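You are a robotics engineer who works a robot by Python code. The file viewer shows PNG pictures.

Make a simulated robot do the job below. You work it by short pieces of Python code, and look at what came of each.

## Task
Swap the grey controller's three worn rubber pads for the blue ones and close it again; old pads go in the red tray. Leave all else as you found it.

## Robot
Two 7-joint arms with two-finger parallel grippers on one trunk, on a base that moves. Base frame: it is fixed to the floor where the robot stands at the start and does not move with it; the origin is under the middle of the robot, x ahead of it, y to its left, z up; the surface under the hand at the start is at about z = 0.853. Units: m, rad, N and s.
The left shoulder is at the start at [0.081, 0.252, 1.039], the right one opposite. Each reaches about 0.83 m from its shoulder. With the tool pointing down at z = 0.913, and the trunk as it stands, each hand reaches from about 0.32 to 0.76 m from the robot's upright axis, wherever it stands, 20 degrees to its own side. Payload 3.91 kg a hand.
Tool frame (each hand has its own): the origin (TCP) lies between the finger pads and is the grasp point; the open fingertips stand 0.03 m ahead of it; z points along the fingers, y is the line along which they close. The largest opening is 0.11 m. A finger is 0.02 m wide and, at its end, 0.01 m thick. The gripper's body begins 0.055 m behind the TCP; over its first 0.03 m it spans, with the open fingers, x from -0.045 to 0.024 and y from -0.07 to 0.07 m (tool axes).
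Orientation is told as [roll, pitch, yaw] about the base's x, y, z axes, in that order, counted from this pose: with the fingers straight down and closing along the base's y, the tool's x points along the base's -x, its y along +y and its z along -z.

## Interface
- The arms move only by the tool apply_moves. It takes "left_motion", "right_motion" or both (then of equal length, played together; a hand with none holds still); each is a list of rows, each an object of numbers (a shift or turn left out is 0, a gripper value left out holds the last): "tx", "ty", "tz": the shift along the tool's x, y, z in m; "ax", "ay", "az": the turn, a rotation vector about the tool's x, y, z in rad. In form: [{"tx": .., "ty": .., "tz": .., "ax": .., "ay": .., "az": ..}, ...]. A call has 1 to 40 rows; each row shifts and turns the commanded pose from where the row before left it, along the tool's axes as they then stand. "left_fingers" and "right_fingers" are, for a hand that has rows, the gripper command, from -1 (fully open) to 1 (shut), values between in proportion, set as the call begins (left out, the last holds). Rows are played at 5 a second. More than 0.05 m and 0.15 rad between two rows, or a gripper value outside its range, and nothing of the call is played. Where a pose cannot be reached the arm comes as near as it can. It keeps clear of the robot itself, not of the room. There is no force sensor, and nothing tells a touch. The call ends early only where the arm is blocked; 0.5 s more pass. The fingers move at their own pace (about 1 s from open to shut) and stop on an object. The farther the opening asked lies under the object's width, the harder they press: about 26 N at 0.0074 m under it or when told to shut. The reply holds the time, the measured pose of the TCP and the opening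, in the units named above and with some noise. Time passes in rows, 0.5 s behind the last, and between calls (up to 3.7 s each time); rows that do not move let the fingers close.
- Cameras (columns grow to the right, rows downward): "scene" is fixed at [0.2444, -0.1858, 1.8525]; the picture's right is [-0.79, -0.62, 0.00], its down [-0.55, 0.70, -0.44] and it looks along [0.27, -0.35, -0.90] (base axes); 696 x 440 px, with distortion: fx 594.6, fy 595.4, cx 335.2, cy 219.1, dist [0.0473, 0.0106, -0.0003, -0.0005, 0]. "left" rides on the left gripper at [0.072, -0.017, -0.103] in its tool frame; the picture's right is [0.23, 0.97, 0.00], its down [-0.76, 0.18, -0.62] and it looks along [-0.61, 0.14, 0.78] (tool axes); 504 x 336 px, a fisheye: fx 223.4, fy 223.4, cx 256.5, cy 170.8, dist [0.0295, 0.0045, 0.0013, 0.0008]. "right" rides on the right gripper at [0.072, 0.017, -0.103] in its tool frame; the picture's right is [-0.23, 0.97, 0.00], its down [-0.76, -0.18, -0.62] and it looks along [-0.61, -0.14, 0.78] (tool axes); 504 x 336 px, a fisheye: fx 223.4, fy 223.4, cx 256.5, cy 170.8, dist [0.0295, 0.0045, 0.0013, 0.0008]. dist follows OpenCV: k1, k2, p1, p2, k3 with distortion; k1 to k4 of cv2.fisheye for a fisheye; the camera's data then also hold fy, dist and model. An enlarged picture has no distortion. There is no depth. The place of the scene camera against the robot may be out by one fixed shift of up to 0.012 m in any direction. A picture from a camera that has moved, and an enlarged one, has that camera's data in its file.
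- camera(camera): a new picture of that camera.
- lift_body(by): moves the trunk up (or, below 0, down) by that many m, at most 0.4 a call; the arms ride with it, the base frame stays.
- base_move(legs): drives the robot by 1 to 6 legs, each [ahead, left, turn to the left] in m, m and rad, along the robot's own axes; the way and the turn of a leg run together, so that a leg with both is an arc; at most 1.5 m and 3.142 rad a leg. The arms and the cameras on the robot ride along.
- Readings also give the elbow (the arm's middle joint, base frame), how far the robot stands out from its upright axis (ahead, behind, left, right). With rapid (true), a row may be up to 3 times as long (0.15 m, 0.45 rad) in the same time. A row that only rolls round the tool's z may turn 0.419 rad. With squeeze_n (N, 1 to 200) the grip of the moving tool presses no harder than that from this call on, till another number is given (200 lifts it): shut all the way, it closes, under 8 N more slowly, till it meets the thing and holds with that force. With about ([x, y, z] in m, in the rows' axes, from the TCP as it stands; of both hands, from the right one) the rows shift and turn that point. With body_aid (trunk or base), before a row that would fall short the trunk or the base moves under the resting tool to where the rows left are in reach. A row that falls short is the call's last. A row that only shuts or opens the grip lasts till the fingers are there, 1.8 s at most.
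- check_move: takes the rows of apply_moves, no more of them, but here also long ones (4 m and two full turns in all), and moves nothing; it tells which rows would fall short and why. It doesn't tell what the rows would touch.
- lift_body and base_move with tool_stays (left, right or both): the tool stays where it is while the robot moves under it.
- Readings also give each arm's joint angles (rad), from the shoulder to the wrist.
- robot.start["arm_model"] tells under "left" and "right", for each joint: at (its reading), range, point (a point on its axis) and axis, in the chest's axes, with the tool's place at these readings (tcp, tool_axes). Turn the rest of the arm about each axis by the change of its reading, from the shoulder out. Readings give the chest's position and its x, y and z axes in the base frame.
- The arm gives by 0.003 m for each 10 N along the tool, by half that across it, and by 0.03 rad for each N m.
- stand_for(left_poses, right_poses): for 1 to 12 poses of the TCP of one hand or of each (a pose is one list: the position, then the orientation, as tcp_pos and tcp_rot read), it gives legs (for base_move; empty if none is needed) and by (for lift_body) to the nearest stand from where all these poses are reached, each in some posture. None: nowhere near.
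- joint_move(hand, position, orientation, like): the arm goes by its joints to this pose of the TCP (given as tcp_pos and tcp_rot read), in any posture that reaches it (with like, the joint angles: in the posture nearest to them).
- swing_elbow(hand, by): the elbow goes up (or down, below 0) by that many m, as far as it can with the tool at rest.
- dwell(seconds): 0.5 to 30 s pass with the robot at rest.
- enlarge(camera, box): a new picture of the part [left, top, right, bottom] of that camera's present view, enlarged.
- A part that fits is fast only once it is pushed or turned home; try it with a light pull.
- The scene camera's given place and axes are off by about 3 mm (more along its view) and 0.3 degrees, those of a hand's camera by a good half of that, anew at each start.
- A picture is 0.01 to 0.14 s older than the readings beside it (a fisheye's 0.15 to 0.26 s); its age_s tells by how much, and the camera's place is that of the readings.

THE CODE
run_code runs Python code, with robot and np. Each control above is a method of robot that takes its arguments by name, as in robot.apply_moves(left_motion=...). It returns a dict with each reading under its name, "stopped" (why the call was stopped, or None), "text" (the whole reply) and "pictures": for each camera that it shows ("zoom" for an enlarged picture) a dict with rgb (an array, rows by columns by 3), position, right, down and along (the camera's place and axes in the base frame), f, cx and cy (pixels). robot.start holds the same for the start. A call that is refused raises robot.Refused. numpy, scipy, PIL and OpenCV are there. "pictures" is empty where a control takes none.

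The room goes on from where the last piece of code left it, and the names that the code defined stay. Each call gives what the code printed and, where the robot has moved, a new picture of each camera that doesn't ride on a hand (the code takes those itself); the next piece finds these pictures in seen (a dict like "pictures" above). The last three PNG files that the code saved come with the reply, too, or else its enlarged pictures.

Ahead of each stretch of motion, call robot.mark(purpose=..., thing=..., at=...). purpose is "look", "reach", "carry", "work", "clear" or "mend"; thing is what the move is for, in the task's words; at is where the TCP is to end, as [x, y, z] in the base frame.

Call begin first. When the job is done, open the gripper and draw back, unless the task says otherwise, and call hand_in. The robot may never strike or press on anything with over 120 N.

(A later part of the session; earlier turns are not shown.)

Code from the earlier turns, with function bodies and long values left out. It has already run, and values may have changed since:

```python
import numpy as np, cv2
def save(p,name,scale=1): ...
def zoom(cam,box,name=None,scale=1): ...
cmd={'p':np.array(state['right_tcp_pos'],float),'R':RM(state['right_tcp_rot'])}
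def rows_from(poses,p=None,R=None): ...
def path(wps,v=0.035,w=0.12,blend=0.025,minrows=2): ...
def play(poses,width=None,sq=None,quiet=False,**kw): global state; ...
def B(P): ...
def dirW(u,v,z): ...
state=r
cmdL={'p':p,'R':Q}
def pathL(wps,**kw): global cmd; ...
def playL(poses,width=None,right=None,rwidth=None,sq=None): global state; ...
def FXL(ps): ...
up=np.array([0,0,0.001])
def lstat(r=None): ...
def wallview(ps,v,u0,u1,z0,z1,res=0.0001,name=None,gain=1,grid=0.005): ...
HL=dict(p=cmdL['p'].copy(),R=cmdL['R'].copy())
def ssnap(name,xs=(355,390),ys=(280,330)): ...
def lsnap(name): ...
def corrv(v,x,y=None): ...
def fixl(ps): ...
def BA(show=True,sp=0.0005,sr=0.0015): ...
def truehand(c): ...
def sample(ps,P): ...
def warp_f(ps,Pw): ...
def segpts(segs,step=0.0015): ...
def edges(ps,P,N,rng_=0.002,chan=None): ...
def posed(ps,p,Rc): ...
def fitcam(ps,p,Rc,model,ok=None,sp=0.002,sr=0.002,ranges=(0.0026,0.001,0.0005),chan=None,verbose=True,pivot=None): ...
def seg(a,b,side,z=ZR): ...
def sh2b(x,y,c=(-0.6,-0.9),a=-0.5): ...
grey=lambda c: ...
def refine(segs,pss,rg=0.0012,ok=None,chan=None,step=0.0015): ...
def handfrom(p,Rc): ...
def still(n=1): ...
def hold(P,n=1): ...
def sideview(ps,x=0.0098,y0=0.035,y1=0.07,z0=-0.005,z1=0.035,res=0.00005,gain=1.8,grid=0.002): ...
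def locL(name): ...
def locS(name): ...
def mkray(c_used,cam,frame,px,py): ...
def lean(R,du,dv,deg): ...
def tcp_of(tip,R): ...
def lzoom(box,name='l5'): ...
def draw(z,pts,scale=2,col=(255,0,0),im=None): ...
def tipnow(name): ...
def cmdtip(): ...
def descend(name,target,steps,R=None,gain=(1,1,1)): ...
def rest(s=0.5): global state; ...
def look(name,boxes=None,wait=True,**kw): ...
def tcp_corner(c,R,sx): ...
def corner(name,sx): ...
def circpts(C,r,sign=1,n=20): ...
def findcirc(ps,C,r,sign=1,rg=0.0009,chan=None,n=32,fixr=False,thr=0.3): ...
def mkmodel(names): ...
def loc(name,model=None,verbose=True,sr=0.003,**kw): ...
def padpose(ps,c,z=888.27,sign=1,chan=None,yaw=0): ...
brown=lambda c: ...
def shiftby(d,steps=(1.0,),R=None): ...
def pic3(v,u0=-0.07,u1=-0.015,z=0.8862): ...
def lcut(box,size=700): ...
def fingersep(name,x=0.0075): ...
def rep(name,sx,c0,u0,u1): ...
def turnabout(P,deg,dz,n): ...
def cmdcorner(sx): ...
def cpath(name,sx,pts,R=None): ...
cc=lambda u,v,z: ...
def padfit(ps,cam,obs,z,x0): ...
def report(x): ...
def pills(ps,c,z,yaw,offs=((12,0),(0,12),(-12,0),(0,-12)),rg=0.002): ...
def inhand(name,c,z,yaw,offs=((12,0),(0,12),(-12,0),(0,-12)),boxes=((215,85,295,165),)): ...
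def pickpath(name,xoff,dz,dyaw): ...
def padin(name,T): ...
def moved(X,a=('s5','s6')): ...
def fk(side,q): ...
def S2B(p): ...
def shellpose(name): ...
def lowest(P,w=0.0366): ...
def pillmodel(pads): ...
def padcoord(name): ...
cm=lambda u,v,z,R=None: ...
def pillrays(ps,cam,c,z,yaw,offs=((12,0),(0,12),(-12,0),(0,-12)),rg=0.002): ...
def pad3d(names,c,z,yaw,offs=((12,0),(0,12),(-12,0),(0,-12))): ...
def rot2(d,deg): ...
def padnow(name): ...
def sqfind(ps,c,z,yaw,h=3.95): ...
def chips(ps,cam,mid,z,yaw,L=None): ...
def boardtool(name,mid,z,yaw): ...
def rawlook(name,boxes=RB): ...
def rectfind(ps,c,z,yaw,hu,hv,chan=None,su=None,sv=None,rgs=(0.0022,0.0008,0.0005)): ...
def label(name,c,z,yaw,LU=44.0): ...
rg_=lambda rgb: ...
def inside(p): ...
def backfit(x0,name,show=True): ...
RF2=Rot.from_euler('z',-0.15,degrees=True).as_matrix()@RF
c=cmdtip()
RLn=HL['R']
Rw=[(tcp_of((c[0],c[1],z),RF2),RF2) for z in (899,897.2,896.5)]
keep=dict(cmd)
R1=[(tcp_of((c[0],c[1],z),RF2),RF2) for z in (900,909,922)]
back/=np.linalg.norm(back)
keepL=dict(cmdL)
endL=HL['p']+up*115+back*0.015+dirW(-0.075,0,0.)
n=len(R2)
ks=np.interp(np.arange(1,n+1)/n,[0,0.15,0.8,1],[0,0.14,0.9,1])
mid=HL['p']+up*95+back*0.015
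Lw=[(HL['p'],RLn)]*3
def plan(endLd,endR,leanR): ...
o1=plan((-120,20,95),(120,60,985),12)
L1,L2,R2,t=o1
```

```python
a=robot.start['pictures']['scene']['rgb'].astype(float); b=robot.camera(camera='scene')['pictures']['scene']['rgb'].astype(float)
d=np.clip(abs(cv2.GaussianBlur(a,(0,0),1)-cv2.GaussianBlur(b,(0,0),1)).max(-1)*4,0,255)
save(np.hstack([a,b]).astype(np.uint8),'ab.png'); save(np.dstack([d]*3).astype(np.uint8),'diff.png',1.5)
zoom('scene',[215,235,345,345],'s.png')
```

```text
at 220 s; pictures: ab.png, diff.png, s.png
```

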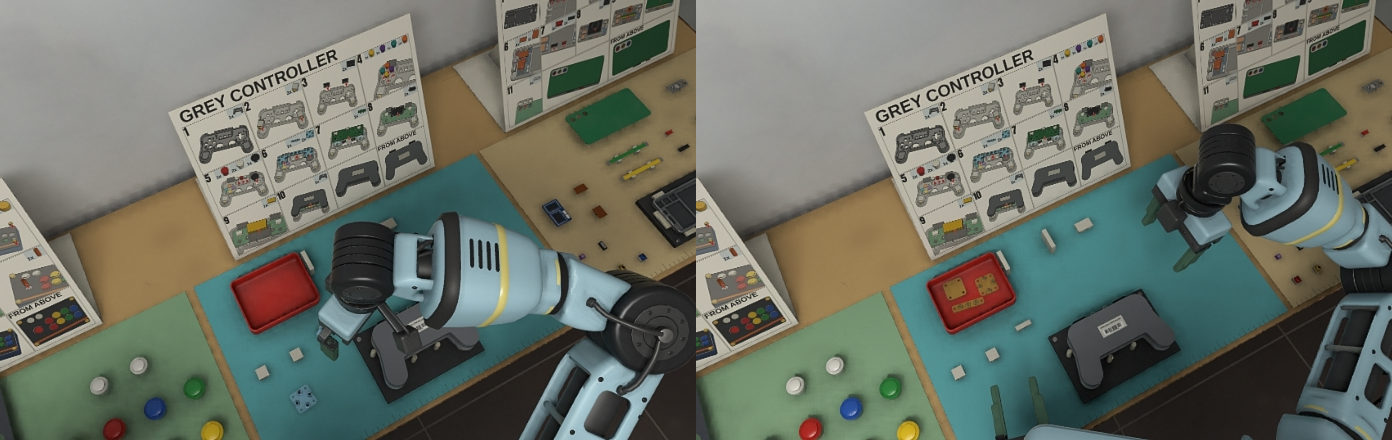

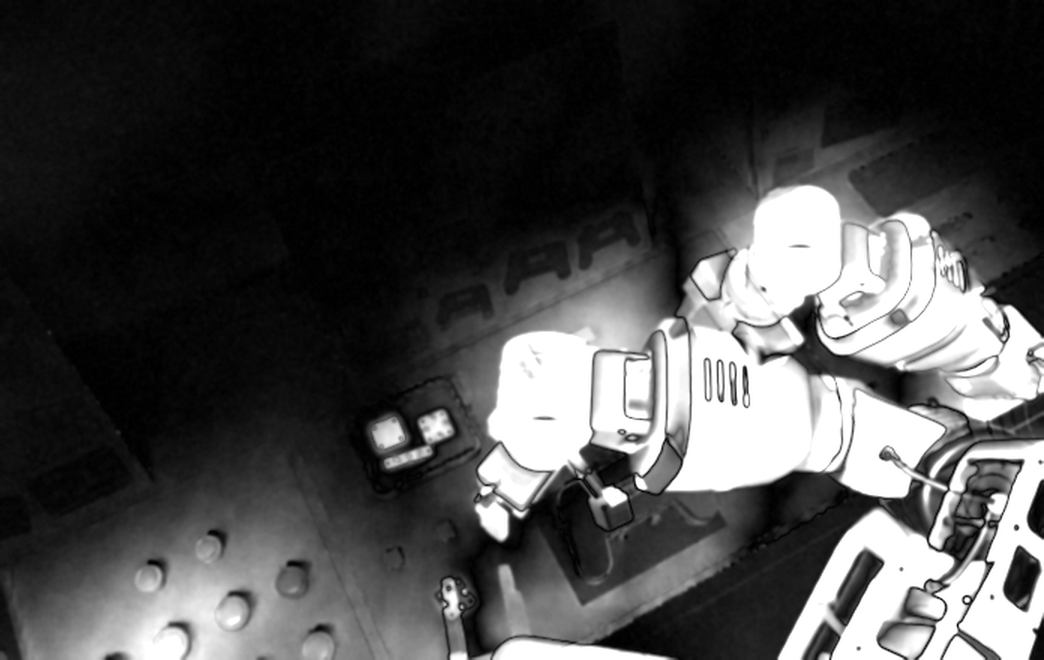

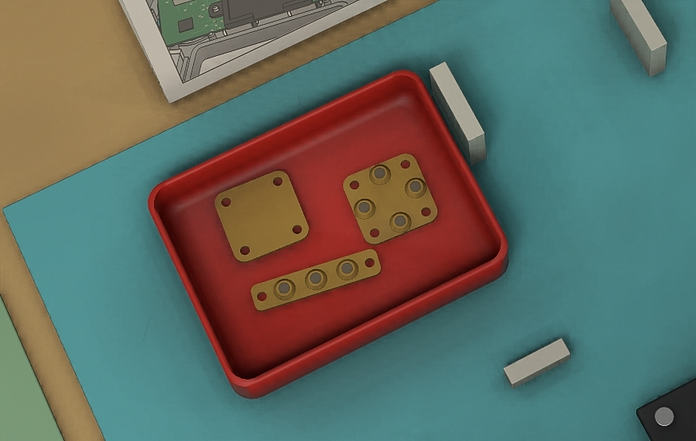

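Request:
hand_in()

```text
Handed in.
```

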